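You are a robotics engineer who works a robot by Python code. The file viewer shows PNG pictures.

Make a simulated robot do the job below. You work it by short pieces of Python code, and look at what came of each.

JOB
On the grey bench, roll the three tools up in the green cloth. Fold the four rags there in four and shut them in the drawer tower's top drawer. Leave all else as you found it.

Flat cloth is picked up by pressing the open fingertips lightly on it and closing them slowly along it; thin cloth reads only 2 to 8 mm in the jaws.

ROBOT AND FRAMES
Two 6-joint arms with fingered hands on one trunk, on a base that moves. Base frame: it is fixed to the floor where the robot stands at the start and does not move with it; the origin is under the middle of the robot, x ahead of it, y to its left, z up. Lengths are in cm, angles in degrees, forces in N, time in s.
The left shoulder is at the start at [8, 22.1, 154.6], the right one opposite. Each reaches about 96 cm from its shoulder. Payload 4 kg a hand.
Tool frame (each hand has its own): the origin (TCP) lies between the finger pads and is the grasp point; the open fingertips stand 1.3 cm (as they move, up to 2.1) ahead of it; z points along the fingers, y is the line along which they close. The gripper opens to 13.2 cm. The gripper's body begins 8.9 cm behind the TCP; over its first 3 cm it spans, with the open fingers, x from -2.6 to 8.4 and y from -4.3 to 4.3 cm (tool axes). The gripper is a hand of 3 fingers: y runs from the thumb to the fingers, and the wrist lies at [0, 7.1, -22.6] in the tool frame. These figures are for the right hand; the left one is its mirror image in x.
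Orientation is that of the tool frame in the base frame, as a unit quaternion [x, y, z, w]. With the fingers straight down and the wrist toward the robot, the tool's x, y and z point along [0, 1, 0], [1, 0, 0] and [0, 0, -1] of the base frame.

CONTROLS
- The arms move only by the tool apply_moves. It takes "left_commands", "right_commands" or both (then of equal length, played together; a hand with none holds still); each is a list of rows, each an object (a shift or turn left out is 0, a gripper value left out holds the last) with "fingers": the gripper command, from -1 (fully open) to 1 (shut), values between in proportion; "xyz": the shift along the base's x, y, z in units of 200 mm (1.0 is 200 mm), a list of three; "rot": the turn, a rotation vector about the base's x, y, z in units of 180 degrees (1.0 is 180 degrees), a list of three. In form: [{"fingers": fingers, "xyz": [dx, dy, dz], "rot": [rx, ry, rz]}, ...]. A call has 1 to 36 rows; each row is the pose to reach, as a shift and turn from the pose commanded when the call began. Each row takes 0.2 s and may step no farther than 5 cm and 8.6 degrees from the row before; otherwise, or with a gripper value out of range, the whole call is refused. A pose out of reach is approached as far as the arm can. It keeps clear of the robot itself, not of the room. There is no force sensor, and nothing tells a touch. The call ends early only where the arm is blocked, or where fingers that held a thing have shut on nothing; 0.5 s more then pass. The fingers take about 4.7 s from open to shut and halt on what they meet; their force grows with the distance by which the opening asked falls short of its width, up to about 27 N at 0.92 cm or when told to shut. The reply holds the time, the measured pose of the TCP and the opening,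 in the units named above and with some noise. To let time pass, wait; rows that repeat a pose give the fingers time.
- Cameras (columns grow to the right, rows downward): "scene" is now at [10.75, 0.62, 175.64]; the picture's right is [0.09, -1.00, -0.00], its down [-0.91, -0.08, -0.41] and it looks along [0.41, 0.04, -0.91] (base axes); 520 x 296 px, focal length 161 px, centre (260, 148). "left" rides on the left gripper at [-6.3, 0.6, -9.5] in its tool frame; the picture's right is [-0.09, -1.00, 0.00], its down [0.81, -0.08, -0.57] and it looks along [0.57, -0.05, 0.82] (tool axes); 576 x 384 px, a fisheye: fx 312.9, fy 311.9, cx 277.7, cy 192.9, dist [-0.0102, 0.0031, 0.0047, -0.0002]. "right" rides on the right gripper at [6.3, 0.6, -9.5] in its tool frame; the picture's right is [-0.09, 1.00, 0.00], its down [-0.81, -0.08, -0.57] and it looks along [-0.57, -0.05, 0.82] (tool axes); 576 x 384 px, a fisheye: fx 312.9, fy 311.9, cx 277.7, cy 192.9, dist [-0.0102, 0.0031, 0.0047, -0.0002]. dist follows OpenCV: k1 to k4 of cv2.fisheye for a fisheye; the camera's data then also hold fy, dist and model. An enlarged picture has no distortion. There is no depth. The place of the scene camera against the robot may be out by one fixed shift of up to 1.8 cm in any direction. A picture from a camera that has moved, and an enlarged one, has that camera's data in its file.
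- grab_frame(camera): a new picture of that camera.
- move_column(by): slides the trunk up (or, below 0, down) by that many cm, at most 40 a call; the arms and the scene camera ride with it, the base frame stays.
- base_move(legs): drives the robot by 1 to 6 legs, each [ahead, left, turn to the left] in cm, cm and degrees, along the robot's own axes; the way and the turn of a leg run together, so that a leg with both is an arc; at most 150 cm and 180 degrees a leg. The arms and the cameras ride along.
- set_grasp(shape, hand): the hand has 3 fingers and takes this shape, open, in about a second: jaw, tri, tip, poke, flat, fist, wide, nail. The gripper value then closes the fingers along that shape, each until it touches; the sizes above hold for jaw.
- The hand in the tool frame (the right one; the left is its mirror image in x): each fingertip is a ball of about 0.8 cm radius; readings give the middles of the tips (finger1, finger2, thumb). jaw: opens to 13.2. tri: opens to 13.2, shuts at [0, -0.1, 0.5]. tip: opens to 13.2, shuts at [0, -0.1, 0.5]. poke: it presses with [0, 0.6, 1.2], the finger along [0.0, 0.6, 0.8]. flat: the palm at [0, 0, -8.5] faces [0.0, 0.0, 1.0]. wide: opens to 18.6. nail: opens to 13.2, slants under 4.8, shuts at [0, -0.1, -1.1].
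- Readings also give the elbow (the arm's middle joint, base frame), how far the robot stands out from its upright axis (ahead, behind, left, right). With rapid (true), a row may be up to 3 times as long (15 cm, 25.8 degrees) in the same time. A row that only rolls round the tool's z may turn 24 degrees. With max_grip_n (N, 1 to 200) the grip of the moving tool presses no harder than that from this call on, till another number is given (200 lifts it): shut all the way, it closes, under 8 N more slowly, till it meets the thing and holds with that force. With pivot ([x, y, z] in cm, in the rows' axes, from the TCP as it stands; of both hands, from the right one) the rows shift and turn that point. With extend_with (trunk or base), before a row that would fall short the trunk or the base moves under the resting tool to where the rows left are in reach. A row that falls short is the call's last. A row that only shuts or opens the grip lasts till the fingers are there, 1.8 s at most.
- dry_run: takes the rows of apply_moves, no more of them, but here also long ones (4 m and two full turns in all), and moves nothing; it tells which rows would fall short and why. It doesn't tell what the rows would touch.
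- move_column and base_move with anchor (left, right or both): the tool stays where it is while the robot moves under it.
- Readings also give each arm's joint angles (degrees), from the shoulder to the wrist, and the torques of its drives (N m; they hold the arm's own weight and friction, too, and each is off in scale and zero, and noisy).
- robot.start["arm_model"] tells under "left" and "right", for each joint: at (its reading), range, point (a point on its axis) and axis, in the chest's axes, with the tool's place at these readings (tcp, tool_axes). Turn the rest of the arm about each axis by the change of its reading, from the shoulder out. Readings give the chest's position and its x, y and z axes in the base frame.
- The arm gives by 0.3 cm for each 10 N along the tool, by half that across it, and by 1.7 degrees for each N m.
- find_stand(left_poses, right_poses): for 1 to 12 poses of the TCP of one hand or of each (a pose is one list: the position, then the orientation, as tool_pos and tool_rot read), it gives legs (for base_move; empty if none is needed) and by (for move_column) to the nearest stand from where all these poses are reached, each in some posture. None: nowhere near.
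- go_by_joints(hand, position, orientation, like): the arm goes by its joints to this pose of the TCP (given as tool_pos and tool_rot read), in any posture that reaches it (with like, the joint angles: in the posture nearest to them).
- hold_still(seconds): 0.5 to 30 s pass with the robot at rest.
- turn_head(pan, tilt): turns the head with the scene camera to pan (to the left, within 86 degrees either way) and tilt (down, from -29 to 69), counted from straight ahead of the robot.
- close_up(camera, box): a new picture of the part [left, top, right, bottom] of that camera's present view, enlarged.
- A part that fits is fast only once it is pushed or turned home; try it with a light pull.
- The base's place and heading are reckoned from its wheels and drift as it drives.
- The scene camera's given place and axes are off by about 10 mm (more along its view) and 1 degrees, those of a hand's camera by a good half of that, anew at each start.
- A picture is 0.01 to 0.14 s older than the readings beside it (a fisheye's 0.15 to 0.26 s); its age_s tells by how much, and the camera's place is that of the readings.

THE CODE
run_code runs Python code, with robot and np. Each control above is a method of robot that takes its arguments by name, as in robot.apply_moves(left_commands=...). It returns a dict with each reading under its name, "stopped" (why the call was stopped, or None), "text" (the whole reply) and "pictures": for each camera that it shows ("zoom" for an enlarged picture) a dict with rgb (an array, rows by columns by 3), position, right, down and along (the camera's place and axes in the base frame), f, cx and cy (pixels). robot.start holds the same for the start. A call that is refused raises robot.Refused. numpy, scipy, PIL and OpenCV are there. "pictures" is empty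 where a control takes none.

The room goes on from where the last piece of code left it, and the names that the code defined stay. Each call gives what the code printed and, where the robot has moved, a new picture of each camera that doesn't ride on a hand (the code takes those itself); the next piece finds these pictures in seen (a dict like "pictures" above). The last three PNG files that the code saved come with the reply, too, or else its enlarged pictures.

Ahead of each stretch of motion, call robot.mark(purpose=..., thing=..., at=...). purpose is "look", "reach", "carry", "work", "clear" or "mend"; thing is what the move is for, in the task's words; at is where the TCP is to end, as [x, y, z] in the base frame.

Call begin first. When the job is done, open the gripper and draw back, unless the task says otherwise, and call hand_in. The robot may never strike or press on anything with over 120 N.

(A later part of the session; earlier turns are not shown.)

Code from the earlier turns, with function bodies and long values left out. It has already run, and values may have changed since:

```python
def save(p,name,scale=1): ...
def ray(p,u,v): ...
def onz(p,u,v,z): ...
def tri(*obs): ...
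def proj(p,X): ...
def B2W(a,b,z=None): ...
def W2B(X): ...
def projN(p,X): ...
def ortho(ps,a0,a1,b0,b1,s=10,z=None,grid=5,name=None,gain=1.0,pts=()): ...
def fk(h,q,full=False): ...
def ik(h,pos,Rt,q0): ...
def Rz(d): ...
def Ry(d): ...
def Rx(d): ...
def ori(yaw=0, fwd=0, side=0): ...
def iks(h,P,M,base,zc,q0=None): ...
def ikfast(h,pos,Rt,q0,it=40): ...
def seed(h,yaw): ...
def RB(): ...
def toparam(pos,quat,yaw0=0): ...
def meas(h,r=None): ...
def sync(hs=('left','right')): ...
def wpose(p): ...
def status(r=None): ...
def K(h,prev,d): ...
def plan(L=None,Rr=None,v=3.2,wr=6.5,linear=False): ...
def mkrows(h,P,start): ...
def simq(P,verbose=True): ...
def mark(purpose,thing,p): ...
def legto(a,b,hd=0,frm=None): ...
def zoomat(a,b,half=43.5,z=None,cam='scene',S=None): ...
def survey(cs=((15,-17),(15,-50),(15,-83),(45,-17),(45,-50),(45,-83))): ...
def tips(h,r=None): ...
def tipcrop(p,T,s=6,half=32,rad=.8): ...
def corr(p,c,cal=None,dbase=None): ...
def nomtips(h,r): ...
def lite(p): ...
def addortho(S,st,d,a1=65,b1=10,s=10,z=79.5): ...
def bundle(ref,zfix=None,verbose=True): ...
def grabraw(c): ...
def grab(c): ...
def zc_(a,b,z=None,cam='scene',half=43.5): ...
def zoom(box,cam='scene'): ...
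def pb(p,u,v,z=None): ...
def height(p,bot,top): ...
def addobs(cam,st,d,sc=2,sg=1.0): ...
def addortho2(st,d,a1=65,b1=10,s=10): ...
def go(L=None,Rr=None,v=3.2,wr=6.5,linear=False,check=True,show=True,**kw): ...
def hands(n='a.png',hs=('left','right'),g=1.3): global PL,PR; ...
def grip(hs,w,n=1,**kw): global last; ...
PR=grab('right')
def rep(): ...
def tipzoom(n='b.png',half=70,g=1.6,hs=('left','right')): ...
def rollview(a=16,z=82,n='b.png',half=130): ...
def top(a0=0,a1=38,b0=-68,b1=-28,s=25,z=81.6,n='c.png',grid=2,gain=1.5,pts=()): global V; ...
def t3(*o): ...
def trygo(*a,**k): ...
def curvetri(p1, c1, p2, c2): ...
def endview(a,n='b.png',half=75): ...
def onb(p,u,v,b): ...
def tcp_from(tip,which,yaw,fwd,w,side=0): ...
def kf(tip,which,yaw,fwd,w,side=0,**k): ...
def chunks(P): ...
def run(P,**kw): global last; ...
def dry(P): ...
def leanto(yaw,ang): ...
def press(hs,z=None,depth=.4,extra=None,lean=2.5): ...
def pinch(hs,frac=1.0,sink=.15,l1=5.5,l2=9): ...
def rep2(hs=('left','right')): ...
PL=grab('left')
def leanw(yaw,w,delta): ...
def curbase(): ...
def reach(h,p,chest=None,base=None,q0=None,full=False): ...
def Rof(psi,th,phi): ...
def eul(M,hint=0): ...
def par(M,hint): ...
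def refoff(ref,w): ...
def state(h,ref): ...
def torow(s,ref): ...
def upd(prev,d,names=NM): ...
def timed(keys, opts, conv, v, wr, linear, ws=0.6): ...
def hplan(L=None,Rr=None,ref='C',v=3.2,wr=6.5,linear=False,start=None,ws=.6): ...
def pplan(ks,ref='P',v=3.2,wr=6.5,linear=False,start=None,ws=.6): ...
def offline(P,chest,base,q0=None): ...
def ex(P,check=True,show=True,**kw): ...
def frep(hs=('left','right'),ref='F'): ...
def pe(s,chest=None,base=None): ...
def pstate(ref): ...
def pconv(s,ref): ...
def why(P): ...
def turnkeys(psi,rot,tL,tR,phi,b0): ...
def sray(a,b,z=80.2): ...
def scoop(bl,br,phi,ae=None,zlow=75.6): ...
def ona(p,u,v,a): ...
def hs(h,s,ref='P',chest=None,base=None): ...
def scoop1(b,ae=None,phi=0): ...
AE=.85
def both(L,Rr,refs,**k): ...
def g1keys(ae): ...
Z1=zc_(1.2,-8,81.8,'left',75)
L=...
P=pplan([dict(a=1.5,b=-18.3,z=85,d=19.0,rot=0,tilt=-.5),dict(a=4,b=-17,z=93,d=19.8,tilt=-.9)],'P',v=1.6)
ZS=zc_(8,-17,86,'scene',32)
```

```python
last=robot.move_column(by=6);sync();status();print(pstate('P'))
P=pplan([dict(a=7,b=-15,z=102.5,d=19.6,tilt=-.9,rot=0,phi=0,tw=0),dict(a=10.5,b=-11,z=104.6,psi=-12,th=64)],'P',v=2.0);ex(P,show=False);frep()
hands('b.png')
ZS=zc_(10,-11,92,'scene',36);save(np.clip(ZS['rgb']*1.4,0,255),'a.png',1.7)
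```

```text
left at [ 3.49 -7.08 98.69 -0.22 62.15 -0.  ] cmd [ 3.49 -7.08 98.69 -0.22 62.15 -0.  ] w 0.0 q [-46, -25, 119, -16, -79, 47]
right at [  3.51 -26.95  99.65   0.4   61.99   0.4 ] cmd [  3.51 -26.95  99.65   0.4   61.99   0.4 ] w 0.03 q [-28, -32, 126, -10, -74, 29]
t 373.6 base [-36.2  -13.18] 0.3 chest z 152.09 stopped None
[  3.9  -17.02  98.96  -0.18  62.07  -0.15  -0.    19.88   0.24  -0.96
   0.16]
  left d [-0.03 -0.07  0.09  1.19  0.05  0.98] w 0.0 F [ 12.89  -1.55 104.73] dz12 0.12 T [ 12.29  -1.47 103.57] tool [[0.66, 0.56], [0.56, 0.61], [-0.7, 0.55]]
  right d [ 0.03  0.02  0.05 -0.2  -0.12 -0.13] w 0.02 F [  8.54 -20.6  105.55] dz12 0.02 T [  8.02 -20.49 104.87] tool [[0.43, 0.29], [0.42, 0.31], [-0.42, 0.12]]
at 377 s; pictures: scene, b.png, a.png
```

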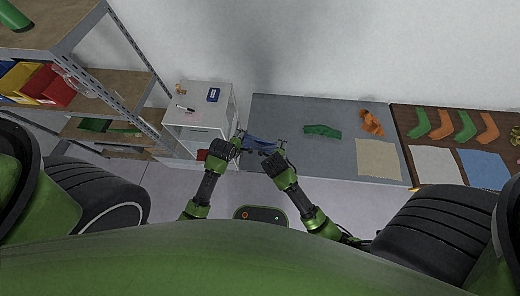

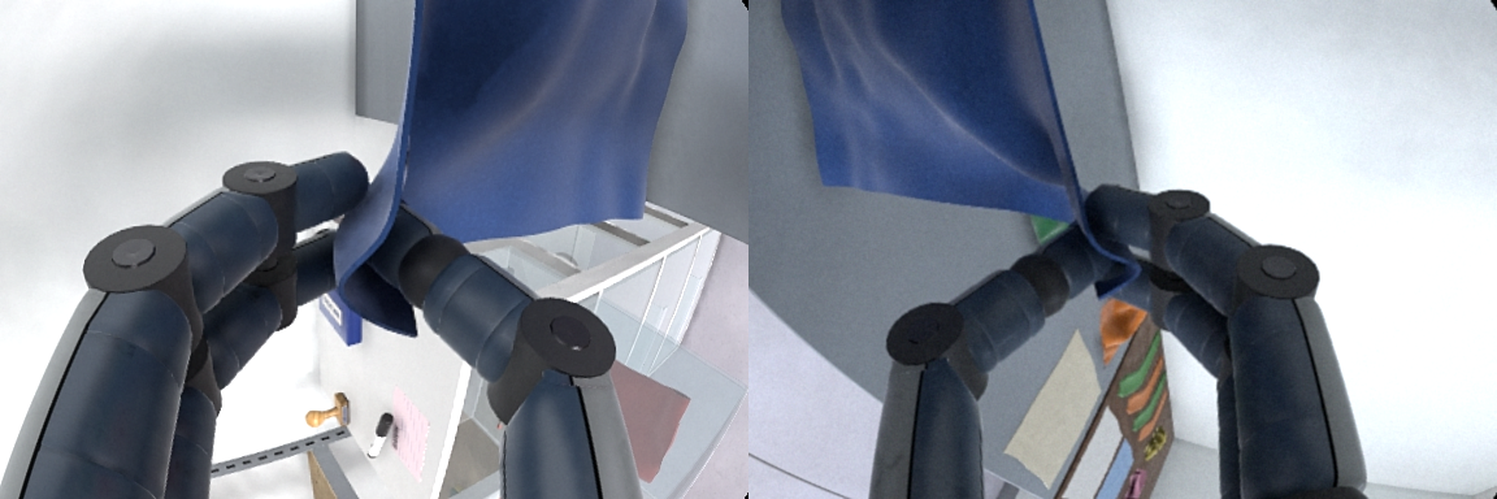

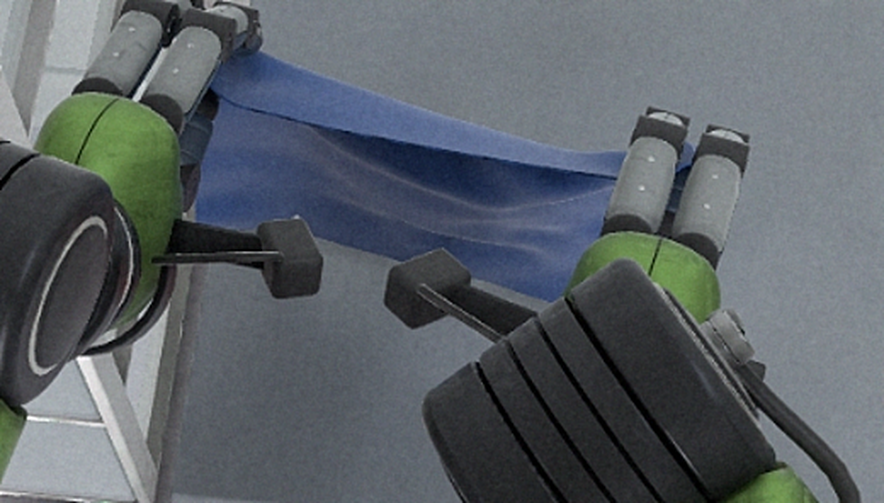

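```python
ks=[dict(a=14.5,b=-5,z=104.5,psi=-45,th=59,tw=8),dict(a=13.5,b=-3.5,psi=-67,th=47,tw=30),dict(a=10.2,b=-5.5,psi=-90,th=42,tw=35)]
k2=[dict(a=9.45,b=-7.2,z=103.4),dict(b=-10.5,z=101.2),dict(b=-21.3,z=91.4,th=38,tw=26)]
k3=[dict(b=-19,z=88.4),dict(b=-15.6,z=83.8,th=34,tw=18),dict(b=-13.3,z=82.0,th=33,tw=14)]
print(why(pplan(ks,'P',v=2.4,wr=5.5)),why(pplan(ks+k2+k3,'P',v=2.4,wr=5.5)))
mark('work','rags',[10.2,-5.5,104.5]);ex(pplan(ks,'P',v=2.4,wr=5.5),show=False)
hands('b.png')
ZS=zc_(10,-8,92,'scene',45);save(np.clip(ZS['rgb']*1.4,0,255),'a.png',1.9)
```

```text
OK OK
at 383 s; pictures: scene, b.png, a.png
```

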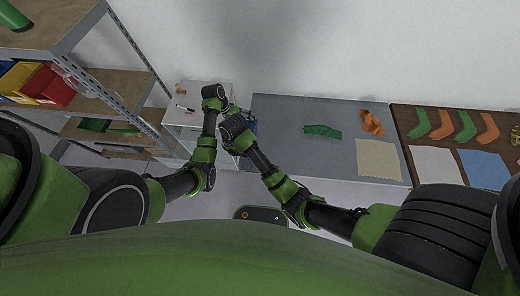

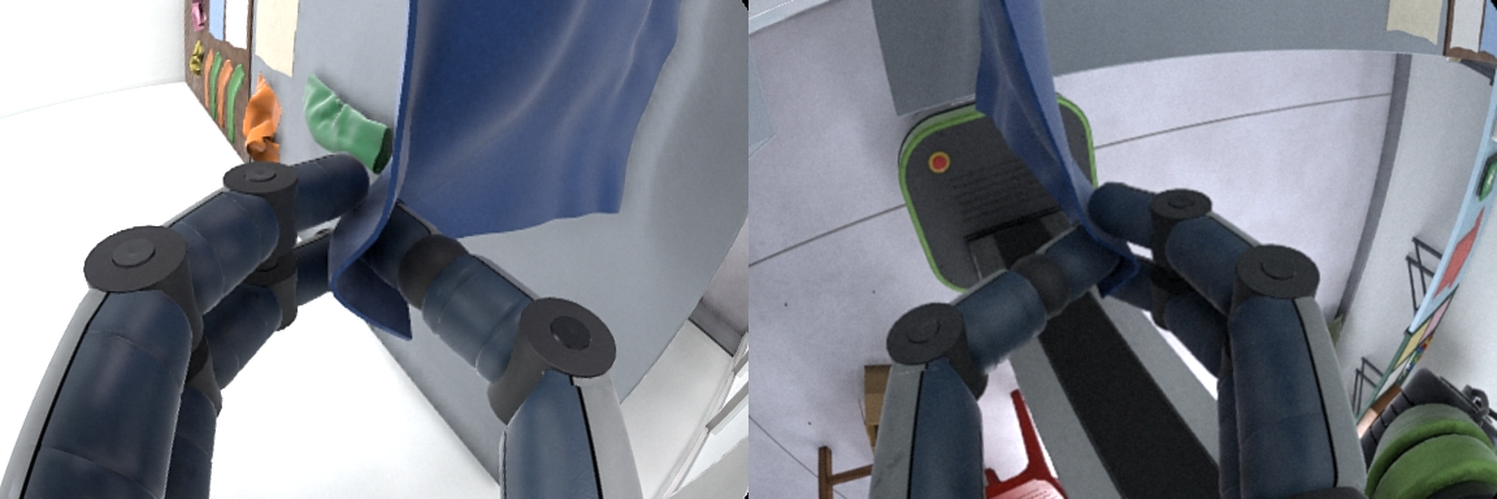

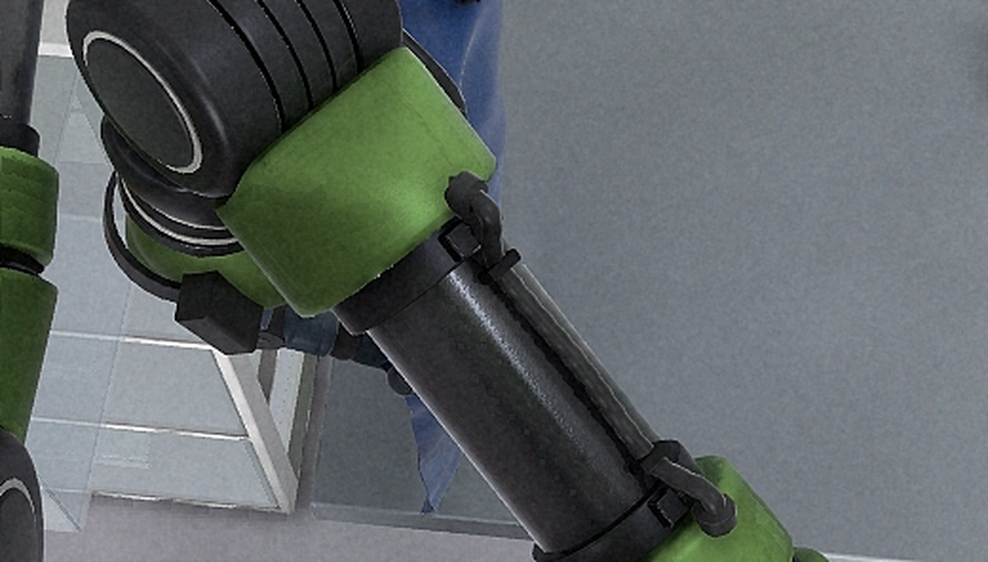

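```python
print('near',t3((ZS,427/1.9,513/1.9),(PR,(977-749)/1.3,110/1.3)))
for z in (81,82): print(z,'far',pb(PL,618/1.3,212/1.3,z),'hem',pb(PL,680/1.3,2/1.3,z))
print(pstate('P'))
```

```text
near (array([ 0.44, -4.89, 82.13]), [0.36, 0.36])
81 far [24.65 -7.04 81.  ] hem [ 9.03 -7.32 81.  ]
82 far [24.28 -6.72 82.  ] hem [ 9.22 -6.98 82.  ]
[ 10.2  -5.5 104.5 -90.   42.    0.   -0.   19.6   0.   -0.9  35. ]
at 383 s; pictures: none, as the robot has not moved
```

```python
k2=[dict(a=9.3,b=-7.0,z=103.2,tilt=-2.4),dict(b=-10.3,z=100.9),dict(b=-21.0,z=91.0,th=38,tw=26,tilt=-2.0)]
mark('work','rags',[9.3,-21,91]);ex(pplan(k2,'P',v=1.6,wr=5),show=False);frep()
hands('b.png')
top(-6,30,-36,0,s=24,z=80.2,n='a.png',grid=2)
```

```text
left d [-0.07 -0.05  0.12  0.28 -0.09  0.09] w 0.0 F [ 19.04 -21.54  90.5 ] dz12 0.12 T [ 19.05 -20.75  89.65] tool [[0.66, 0.56], [0.56, 0.61], [-0.55, 0.51]]
  right d [-0.04 -0.14  0.07 -0.12 -0.19 -0.21] w 0.01 F [ -0.57 -21.53  92.39] dz12 0.01 T [ -0.55 -20.63  92.29] tool [[0.55, 0.35], [0.42, 0.31], [-0.37, 0.04]]
at 387 s; pictures: scene, b.png, a.png
```

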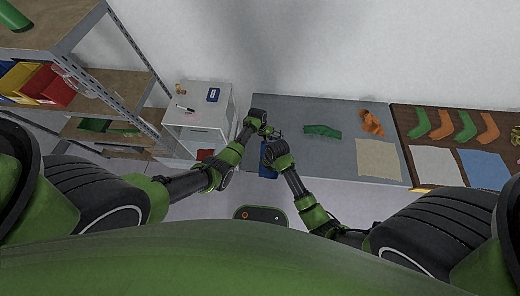

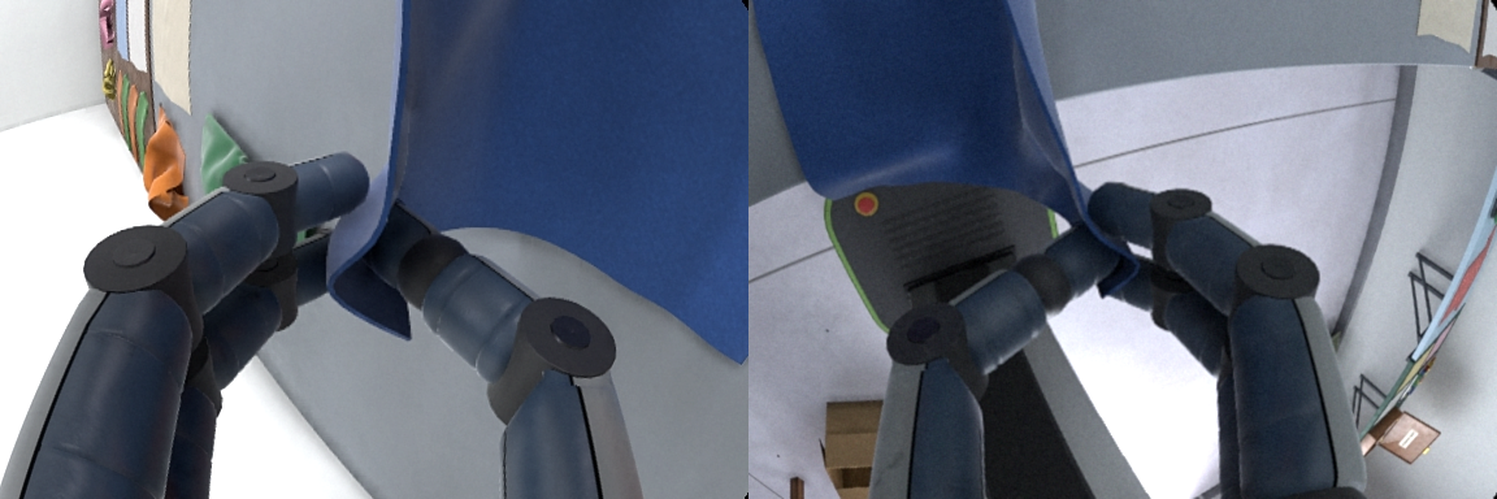

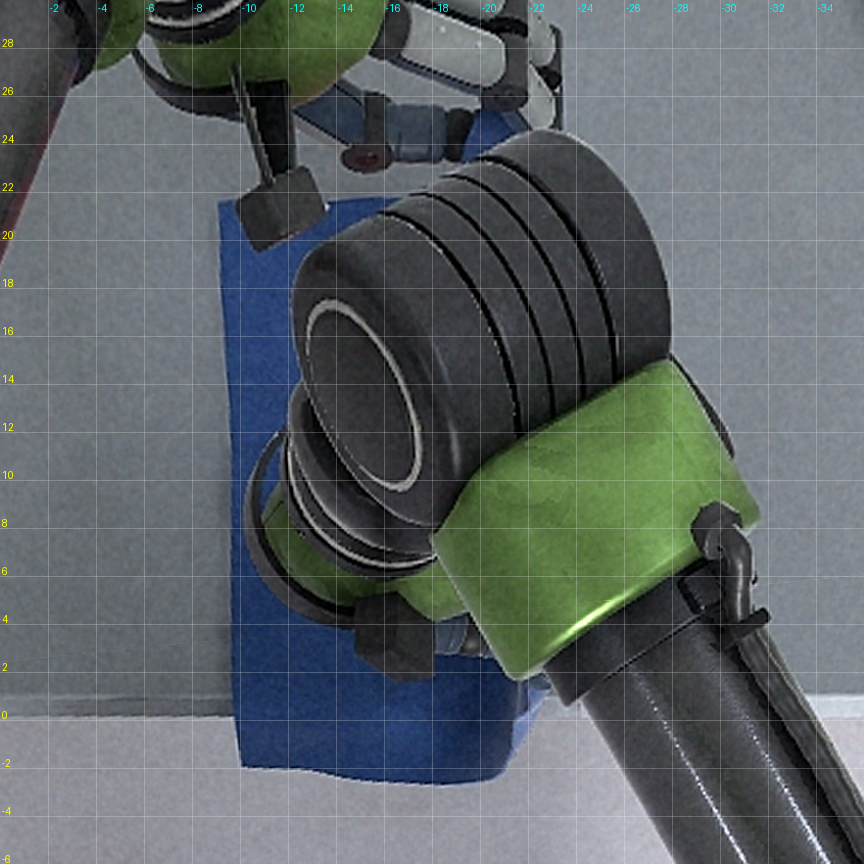

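```python
k3=[dict(b=-19.0,z=88.2,tilt=-1.2,rot=-1),dict(b=-15.3,z=83.9,th=34,tw=18,tilt=-.3,rot=-2.5),dict(b=-12.65,z=82.0,th=33,tw=14,tilt=0,rot=-3.2)]
P=pplan(k3,'P',v=1.4,wr=5);print(why(P))
mark('work','rags',[9.3,-12.65,82]);ex(P,show=False);frep()
hands('b.png')
top(-6,30,-36,0,s=24,z=80.2,n='a.png',grid=2)
```

```text
OK
  left d [ 0.01 -0.01  0.13  0.25 -0.31  0.08] w 0.0 F [ 19.1  -13.76  82.41] dz12 0.12 T [ 19.11 -12.82  81.73] tool [[0.66, 0.56], [0.56, 0.61], [-0.55, 0.51]]
  right d [-0.06  0.01  0.08 -0.05 -0.32 -0.15] w 0.01 F [ -0.57 -12.47  82.4 ] dz12 0.01 T [ -0.55 -11.58  82.28] tool [[0.55, 0.35], [0.42, 0.31], [-0.37, 0.04]]
at 390 s; pictures: scene, b.png, a.png
```

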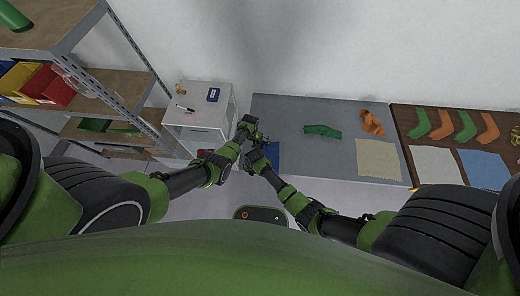

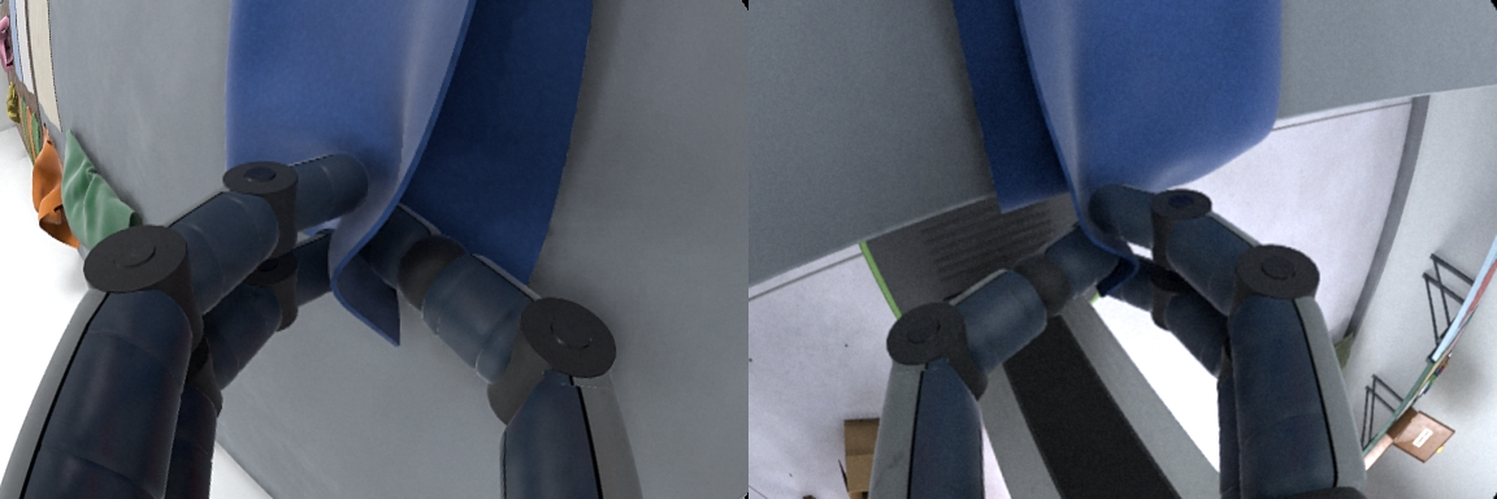

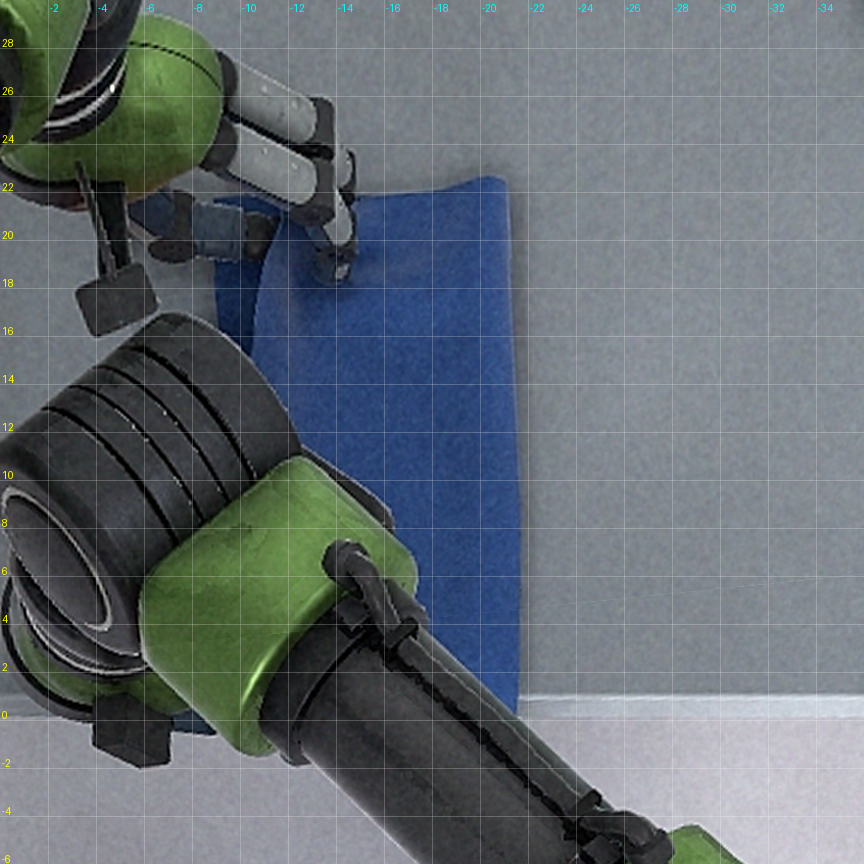

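```python
def release1(bc,ae,s=1):
    # s=+1: hands point right (left hand far); s=-1 mirrored
    far=[dict(z=81.45,w=2.6,n=4),dict(db=3.6*s,z=81.4,w=3.2,v=1.0),dict(db=2.5*s,z=87,w=4),dict(a=8,b=bc+10.8*s,z=92,psi=-40*s,th=55,phi=-12*s,w=5),dict(a=ae-5.3,b=bc+6.3*s,z=84,psi=0,th=60,phi=-30*s,w=6)]
    near=[dict(z=81.5,w=2.6,n=4),dict(db=3.2*s,z=81.35,w=3.2),dict(db=0,da=-2.5,z=86,w=4),dict(a=ae-6.3,b=bc-3.2*s,z=88,psi=-40*s,th=48,phi=8*s,w=5),dict(a=ae-5.3,b=bc-6.2*s,z=84,psi=0,th=60,phi=30*s,w=6)]
    return (far,near) if s>0 else (near,far)
P=hplan(*release1(-15.6,AE),'T');print(why(P))
mark('clear','rags',[-3,-15.6,87]);ex(P,show=False)
hands('b.png')
top(-6,30,-36,0,s=24,z=80.2,n='a.png',grid=2)
```

```text
OK
at 397 s; pictures: scene, b.png, a.png
```

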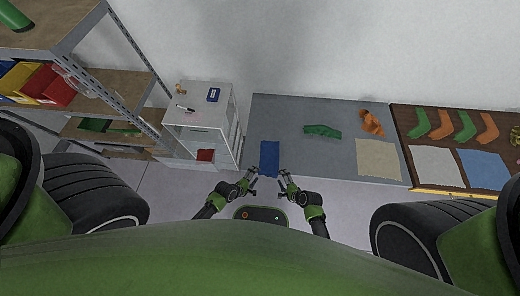

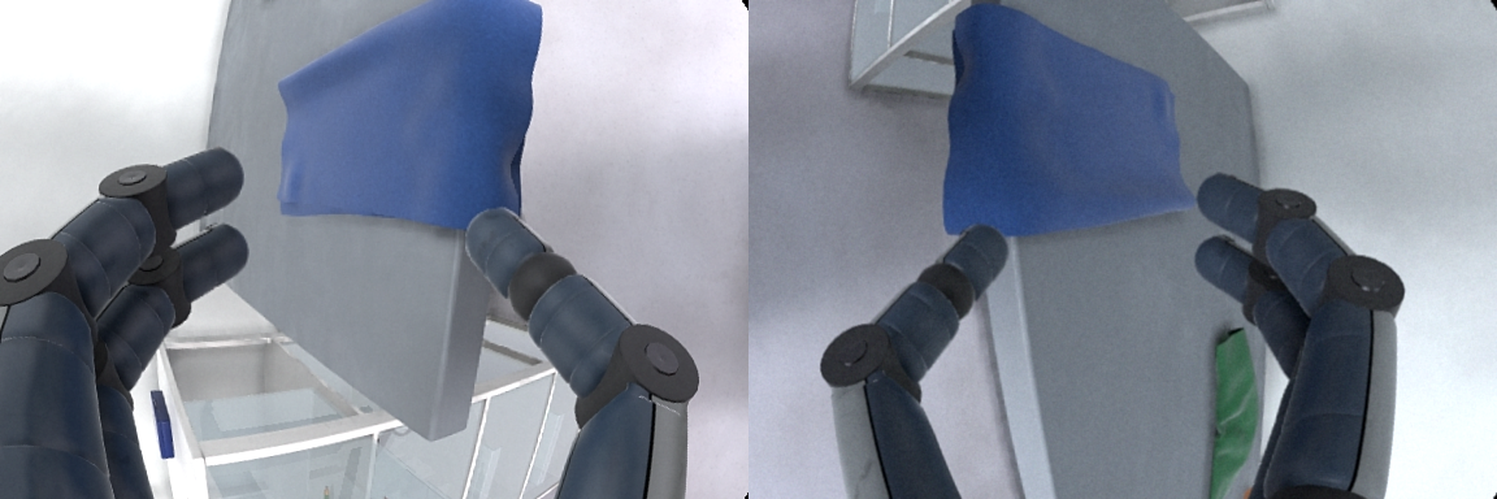

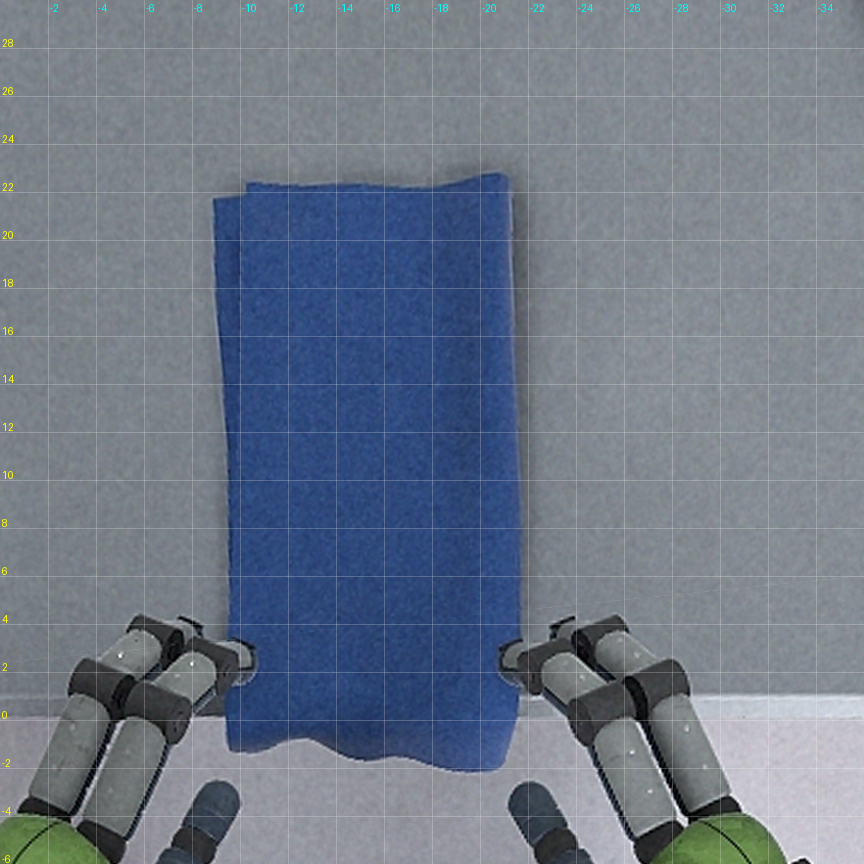

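```python
Z1=zc_(-1,-14.5,79,'left',100);Z2=zc_(-1,-16,79,'right',100);save(np.clip(np.hstack([Z1['rgb']*1.2,Z2['rgb']*1.6]),0,255),'b.png',1.4)
ZS=zc_(-1,-15.5,79,'scene',14);save(np.clip(ZS['rgb']*1.5,0,255),'a.png',2)
```

```text
at 397 s; pictures: b.png, a.png
```

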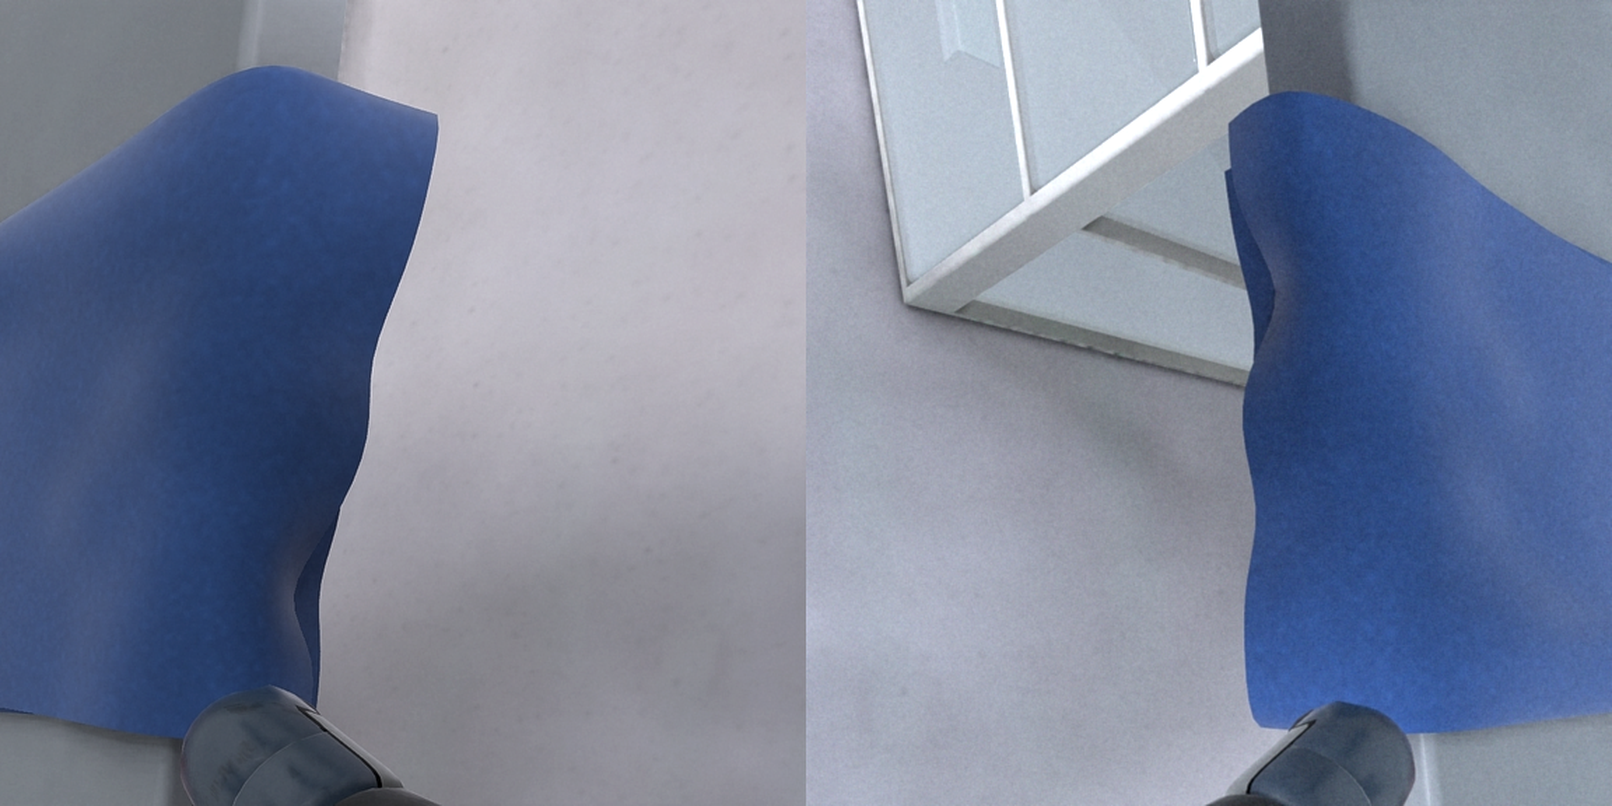

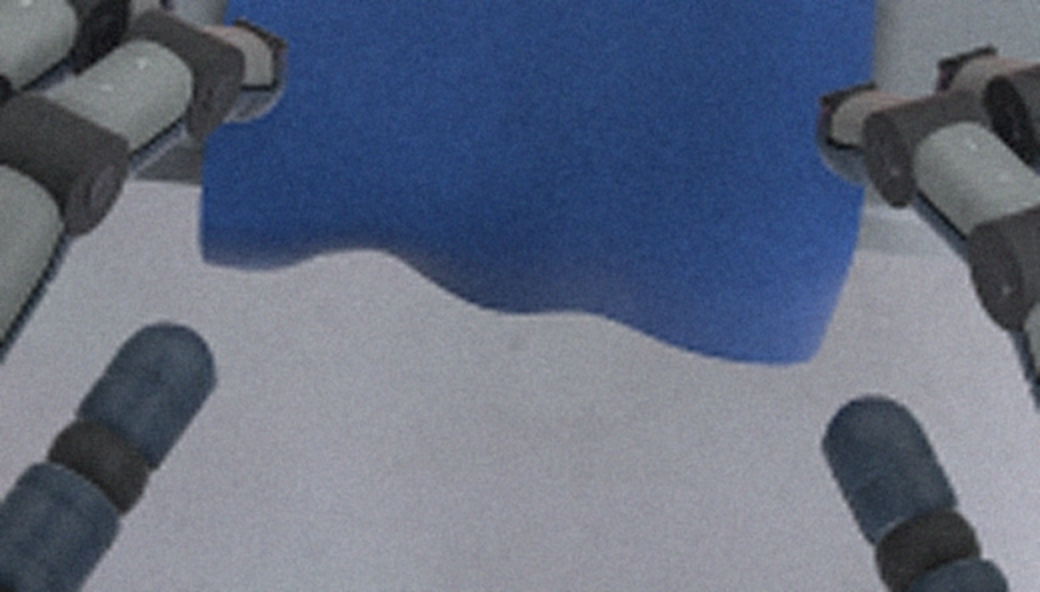

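```python
def onbp(p,u,v,b):
    A=pb(p,u,v,60);C=W2B(p['position']);t=(b-C[1])/(A[1]-C[1]);return (C+t*(A-C)).round(2)
print('crease corner',t3((Z1,437/1.4,117/1.4),(Z2,(1252-806)/1.4,720/1.4)),t3((Z1,437/1.4,117/1.4),(ZS,808/2,360/2)))
print('top corner',[onbp(Z2,(1230-806)/1.4,125/1.4,b) for b in (-9.4,-9.8)],'lower',[onbp(Z2,(1226-806)/1.4,172/1.4,b) for b in (-10,-10.4)])
print('side edge',[onbp(Z2,(u-806)/1.4,v/1.4,-9.45) for u,v in [(1260,100),(1295,92),(1350,102),(1410,130)]])
print('notch',t3((Z1,296/1.4,600/1.4),(Z2,(1275-806)/1.4,292/1.4)),t3((Z1,340/1.4,510/1.4),(Z2,(1253-806)/1.4,360/1.4)))
print(W2B(Z1['position']),W2B(Z2['position']))
```

```text
crease corner (array([ -1.49, -20.92,  77.45]), [0.01, 0.01]) (array([ -1.27, -21.07,  77.19]), [0.07, 0.07])
top corner [array([-0.88, -9.4 , 78.25]), array([-1.31, -9.8 , 78.82])] lower [array([ -0.69, -10.  ,  77.7 ]), array([ -1.15, -10.4 ,  78.32])]
side edge [array([-1.02, -9.45, 79.39]), array([-0.76, -9.45, 80.06]), array([ 0.08, -9.45, 80.58]), array([ 1.42, -9.45, 80.78])]
notch (array([ -0.23, -12.29,  78.11]), [0.04, 0.04]) (array([ -1.08, -13.88,  78.29]), [0.04, 0.04])
[-11.57  -9.75  93.31] [-13.1  -20.85  94.4 ]
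at 397 s; pictures: none, as the robot has not moved
```

```python
def scoop(bl,br,phi,ae=None,zlow=75.4):
    ae=AE if ae is None else ae
    base=[dict(a=ae-4.9,z=zlow+1.8,w=6,th=62,v=2.6),dict(a=ae-2.3,z=zlow,w=5.4),dict(a=ae-.85,z=76.2,w=5),dict(a=ae-.98,z=77.0,w=4.6),dict(a=ae-1.7,z=77.95,w=4),dict(a=ae-2.1,z=79.2,w=3.2),dict(a=ae-1.55,z=80.2,w=2.4),dict(a=ae-1.15,z=80.55,w=1.7),dict(w=0,n=6)]
    return [dict(k,b=bl,phi=-phi) for k in base],[dict(k,b=br,phi=phi) for k in base]
L,Rr=scoop(-11.6,-19.3,29);P=hplan(L,Rr,'T',v=1.3);print(len(P['left']),why(P))
mark('reach','rags',[0,-15.5,81.4]);ex(P,show=False);frep()
hands('b.png')
top(-6,30,-36,0,s=24,z=80.2,n='a.png',grid=2)
```

```text
22 OK
  left d [-0.04 -0.04  0.16  0.16 -0.2   0.15] w 0.0 F [  0.67 -11.77  82.  ] dz12 0.54 T [ -0.24 -11.73  80.48] tool [[0.74, 0.75], [0.69, 0.66], [-1.06, 0.61]]
  right d [-0.09 -0.03  0.11  0.04 -0.14  0.29] w 0.95 F [  0.38 -19.38  82.32] dz12 0.50 T [ -0.49 -19.51  80.94] tool [[0.89, 0.3], [0.95, 0.27], [-0.7, 0.12]]
at 402 s; pictures: scene, b.png, a.png
```

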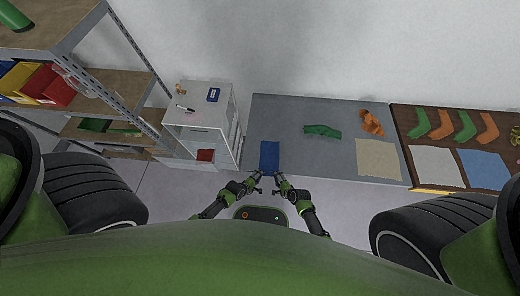

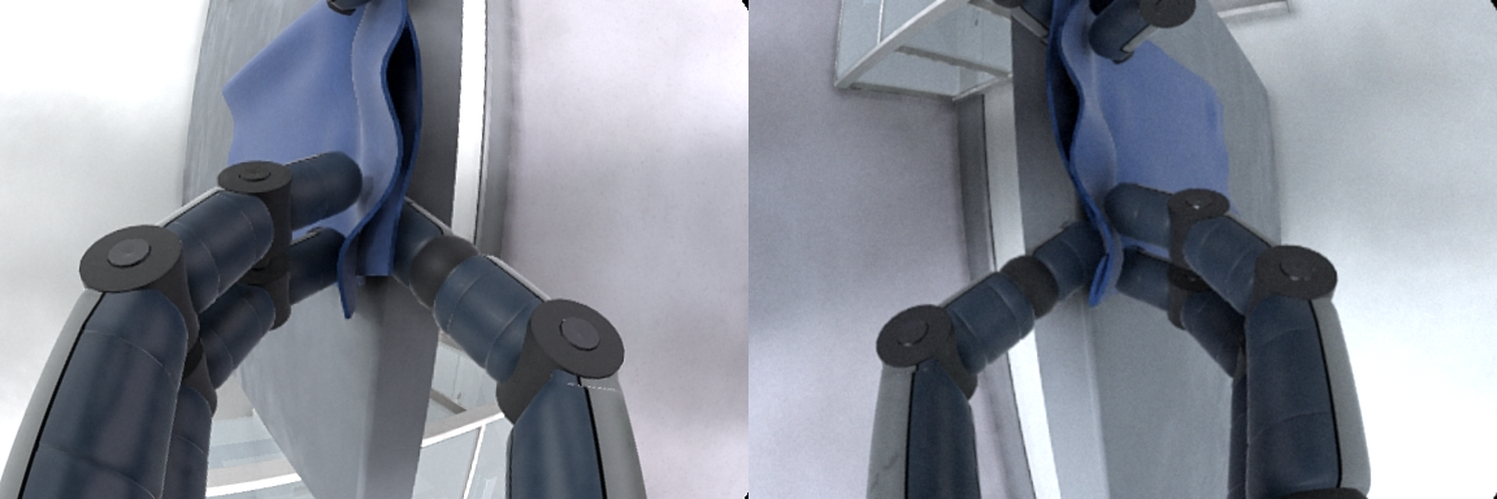

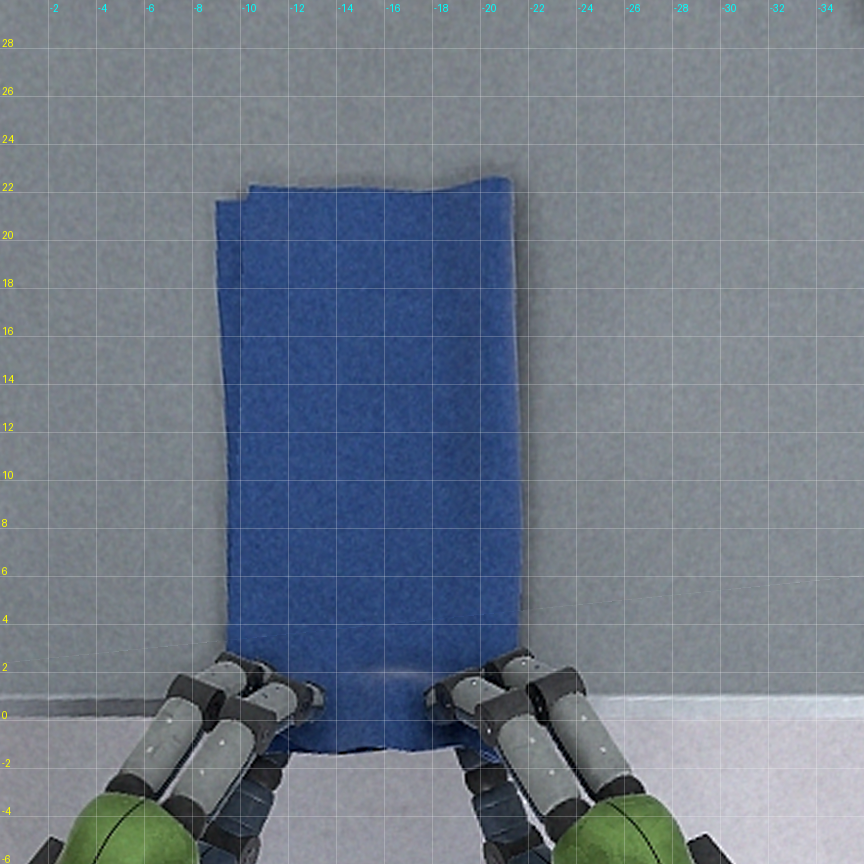

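```python
grip(['left'],0,n=2,max_grip_n=200)
k1=[dict(a=AE-3.5,z=83.2,th=56,b=-15.5),dict(a=AE-8.4,z=88.5,th=46),dict(a=AE-5.1,z=90.8,th=39),dict(a=AE+.3,z=89.2,th=28)]
mark('work','rags',[AE+.3,-15.5,89.2])
P=pplan(k1,'P',v=1.4,wr=4.5);ex(P,show=False);frep()
hands('b.png')
top(-8,16,-30,-2,s=32,z=80.4,n='a.png',grid=2)
```

```text
[('left', 0.0, [[-1.13, 0.58, 0.6], [1.16, 0.67, 0.49], [-0.02, -0.83, 0.47]])] None
  left d [-0.01 -0.09  0.12  0.37 -0.01 -0.08] w 0.0 F [  1.74 -11.77  89.44] dz12 1.05 T [  0.53 -11.63  89.12] tool [[0.58, 0.6], [0.6, 0.62], [-0.63, 0.29]]
  right d [-0.03  0.02  0.11 -0.25  0.27  0.02] w 0.86 F [  1.74 -19.38  89.81] dz12 1.05 T [  0.43 -19.55  89.36] tool [[0.8, 0.29], [0.74, 0.29], [-0.59, 0.01]]
at 407 s; pictures: scene, b.png, a.png
```

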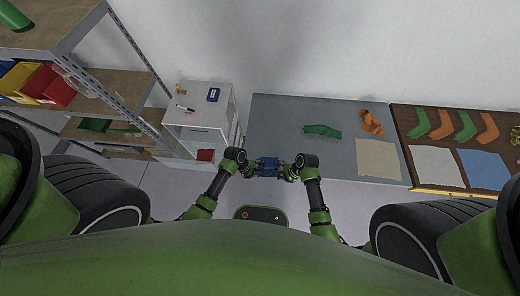

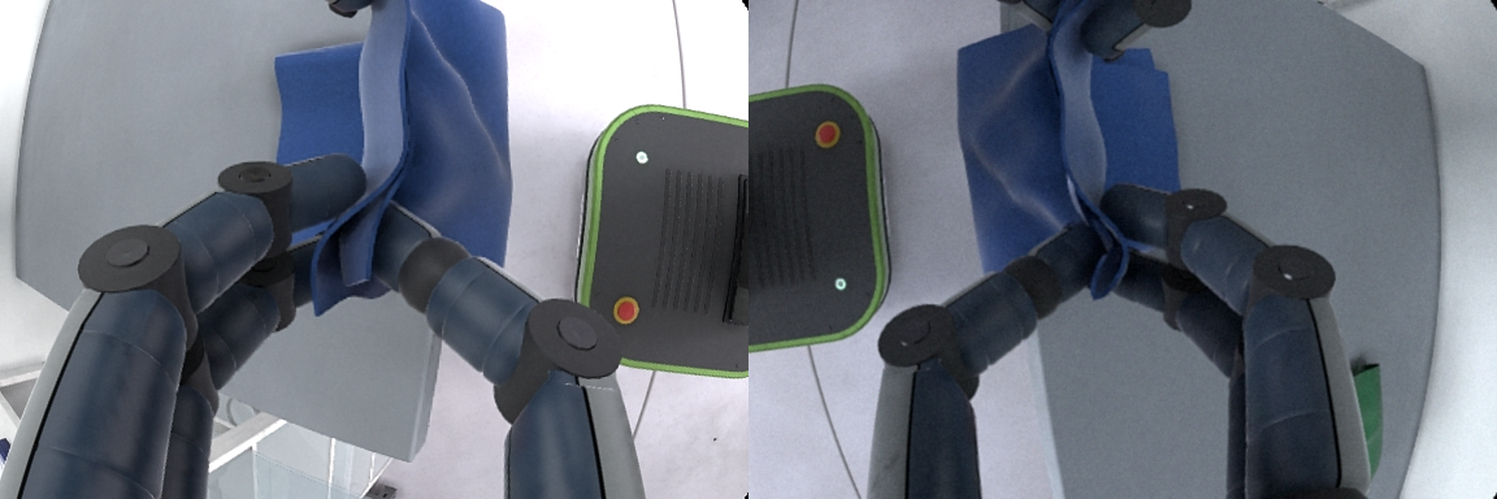

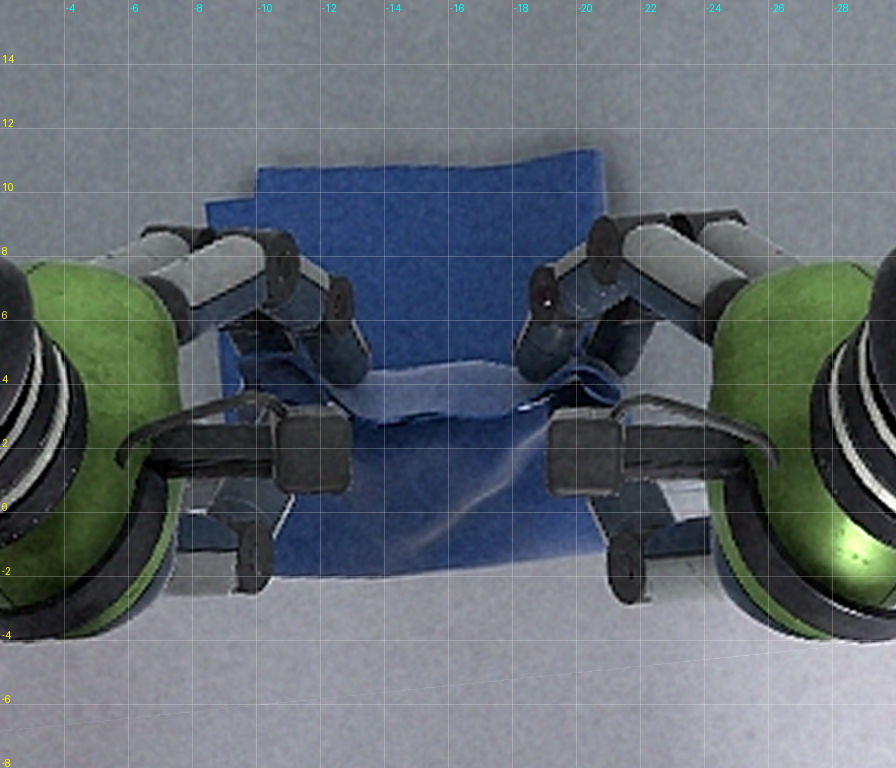

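```python
k2=[dict(a=5.4,b=-15.3,z=85.6,th=14),dict(a=6.7,z=82.7,th=5)]
mark('work','rags',[6.7,-15.3,82.7])
P=pplan(k2,'P',v=1.5,wr=4.5);ex(P,show=False)
top(-8,16,-30,-2,s=32,z=80.4,n='c.png',grid=2)
t0=pstate('T')[0]
ks=[dict(w=2.6,a=t0-.2,z=82.2,th=8,n=4),dict(a=t0+4.2,z=82.0,w=2.8,v=1.0),dict(a=t0+5.2,z=86,th=22,d=11)]
P=pplan(ks,'T',v=2);mark('clear','rags',[t0+7,-15.3,86]);ex(P,show=False)
hands('b.png')
top(-8,16,-30,-2,s=32,z=80.5,n='a.png',grid=2)
```

```text
at 413 s; pictures: scene, c.png, b.png, a.png
```

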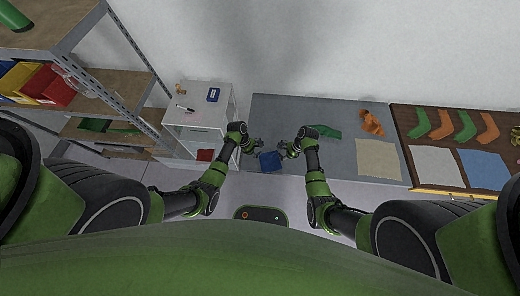

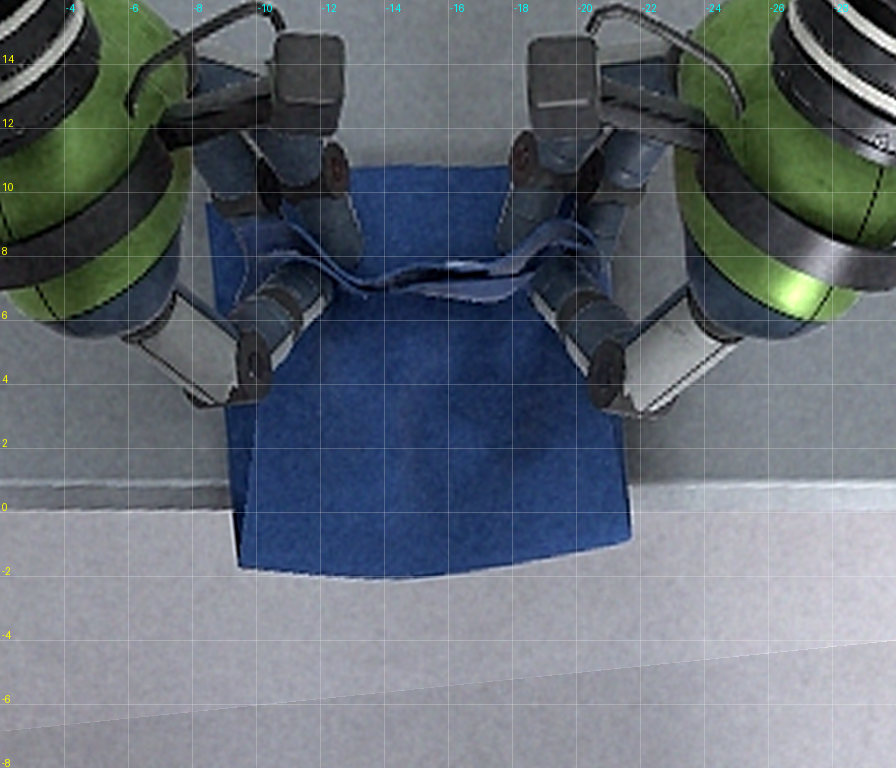

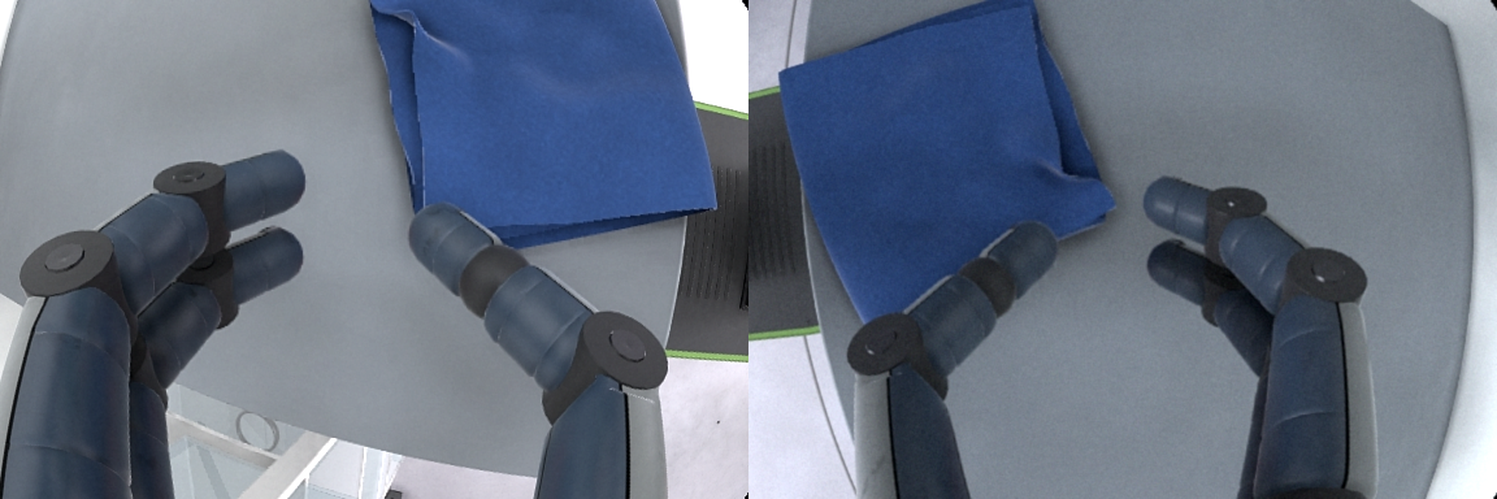

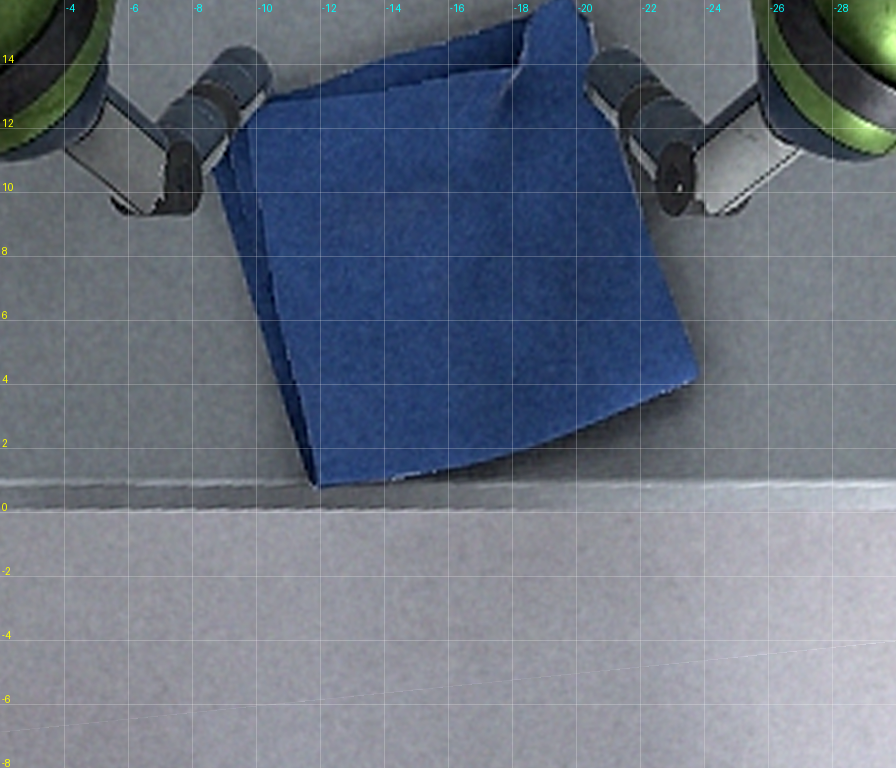

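```python
status()
top(-15,45,-45,10,n='a.png')
```

```text
left at [ 13.06  -9.63  87.25 -10.73  18.96 -30.6 ] cmd [ 13.    -9.61  87.19 -11.08  19.13 -30.87] w 2.79 q [-11, 6, 79, 26, -101, -3]
right at [ 13.05 -21.02  87.24  10.78  19.2   30.78] cmd [ 13.   -20.99  87.19  11.08  19.13  30.87] w 2.77 q [-4, 5, 80, 24, -104, -9]
t 412.5 base [-36.2  -13.18] 0.3 chest z 152.09 stopped None
at 413 s; pictures: a.png
```

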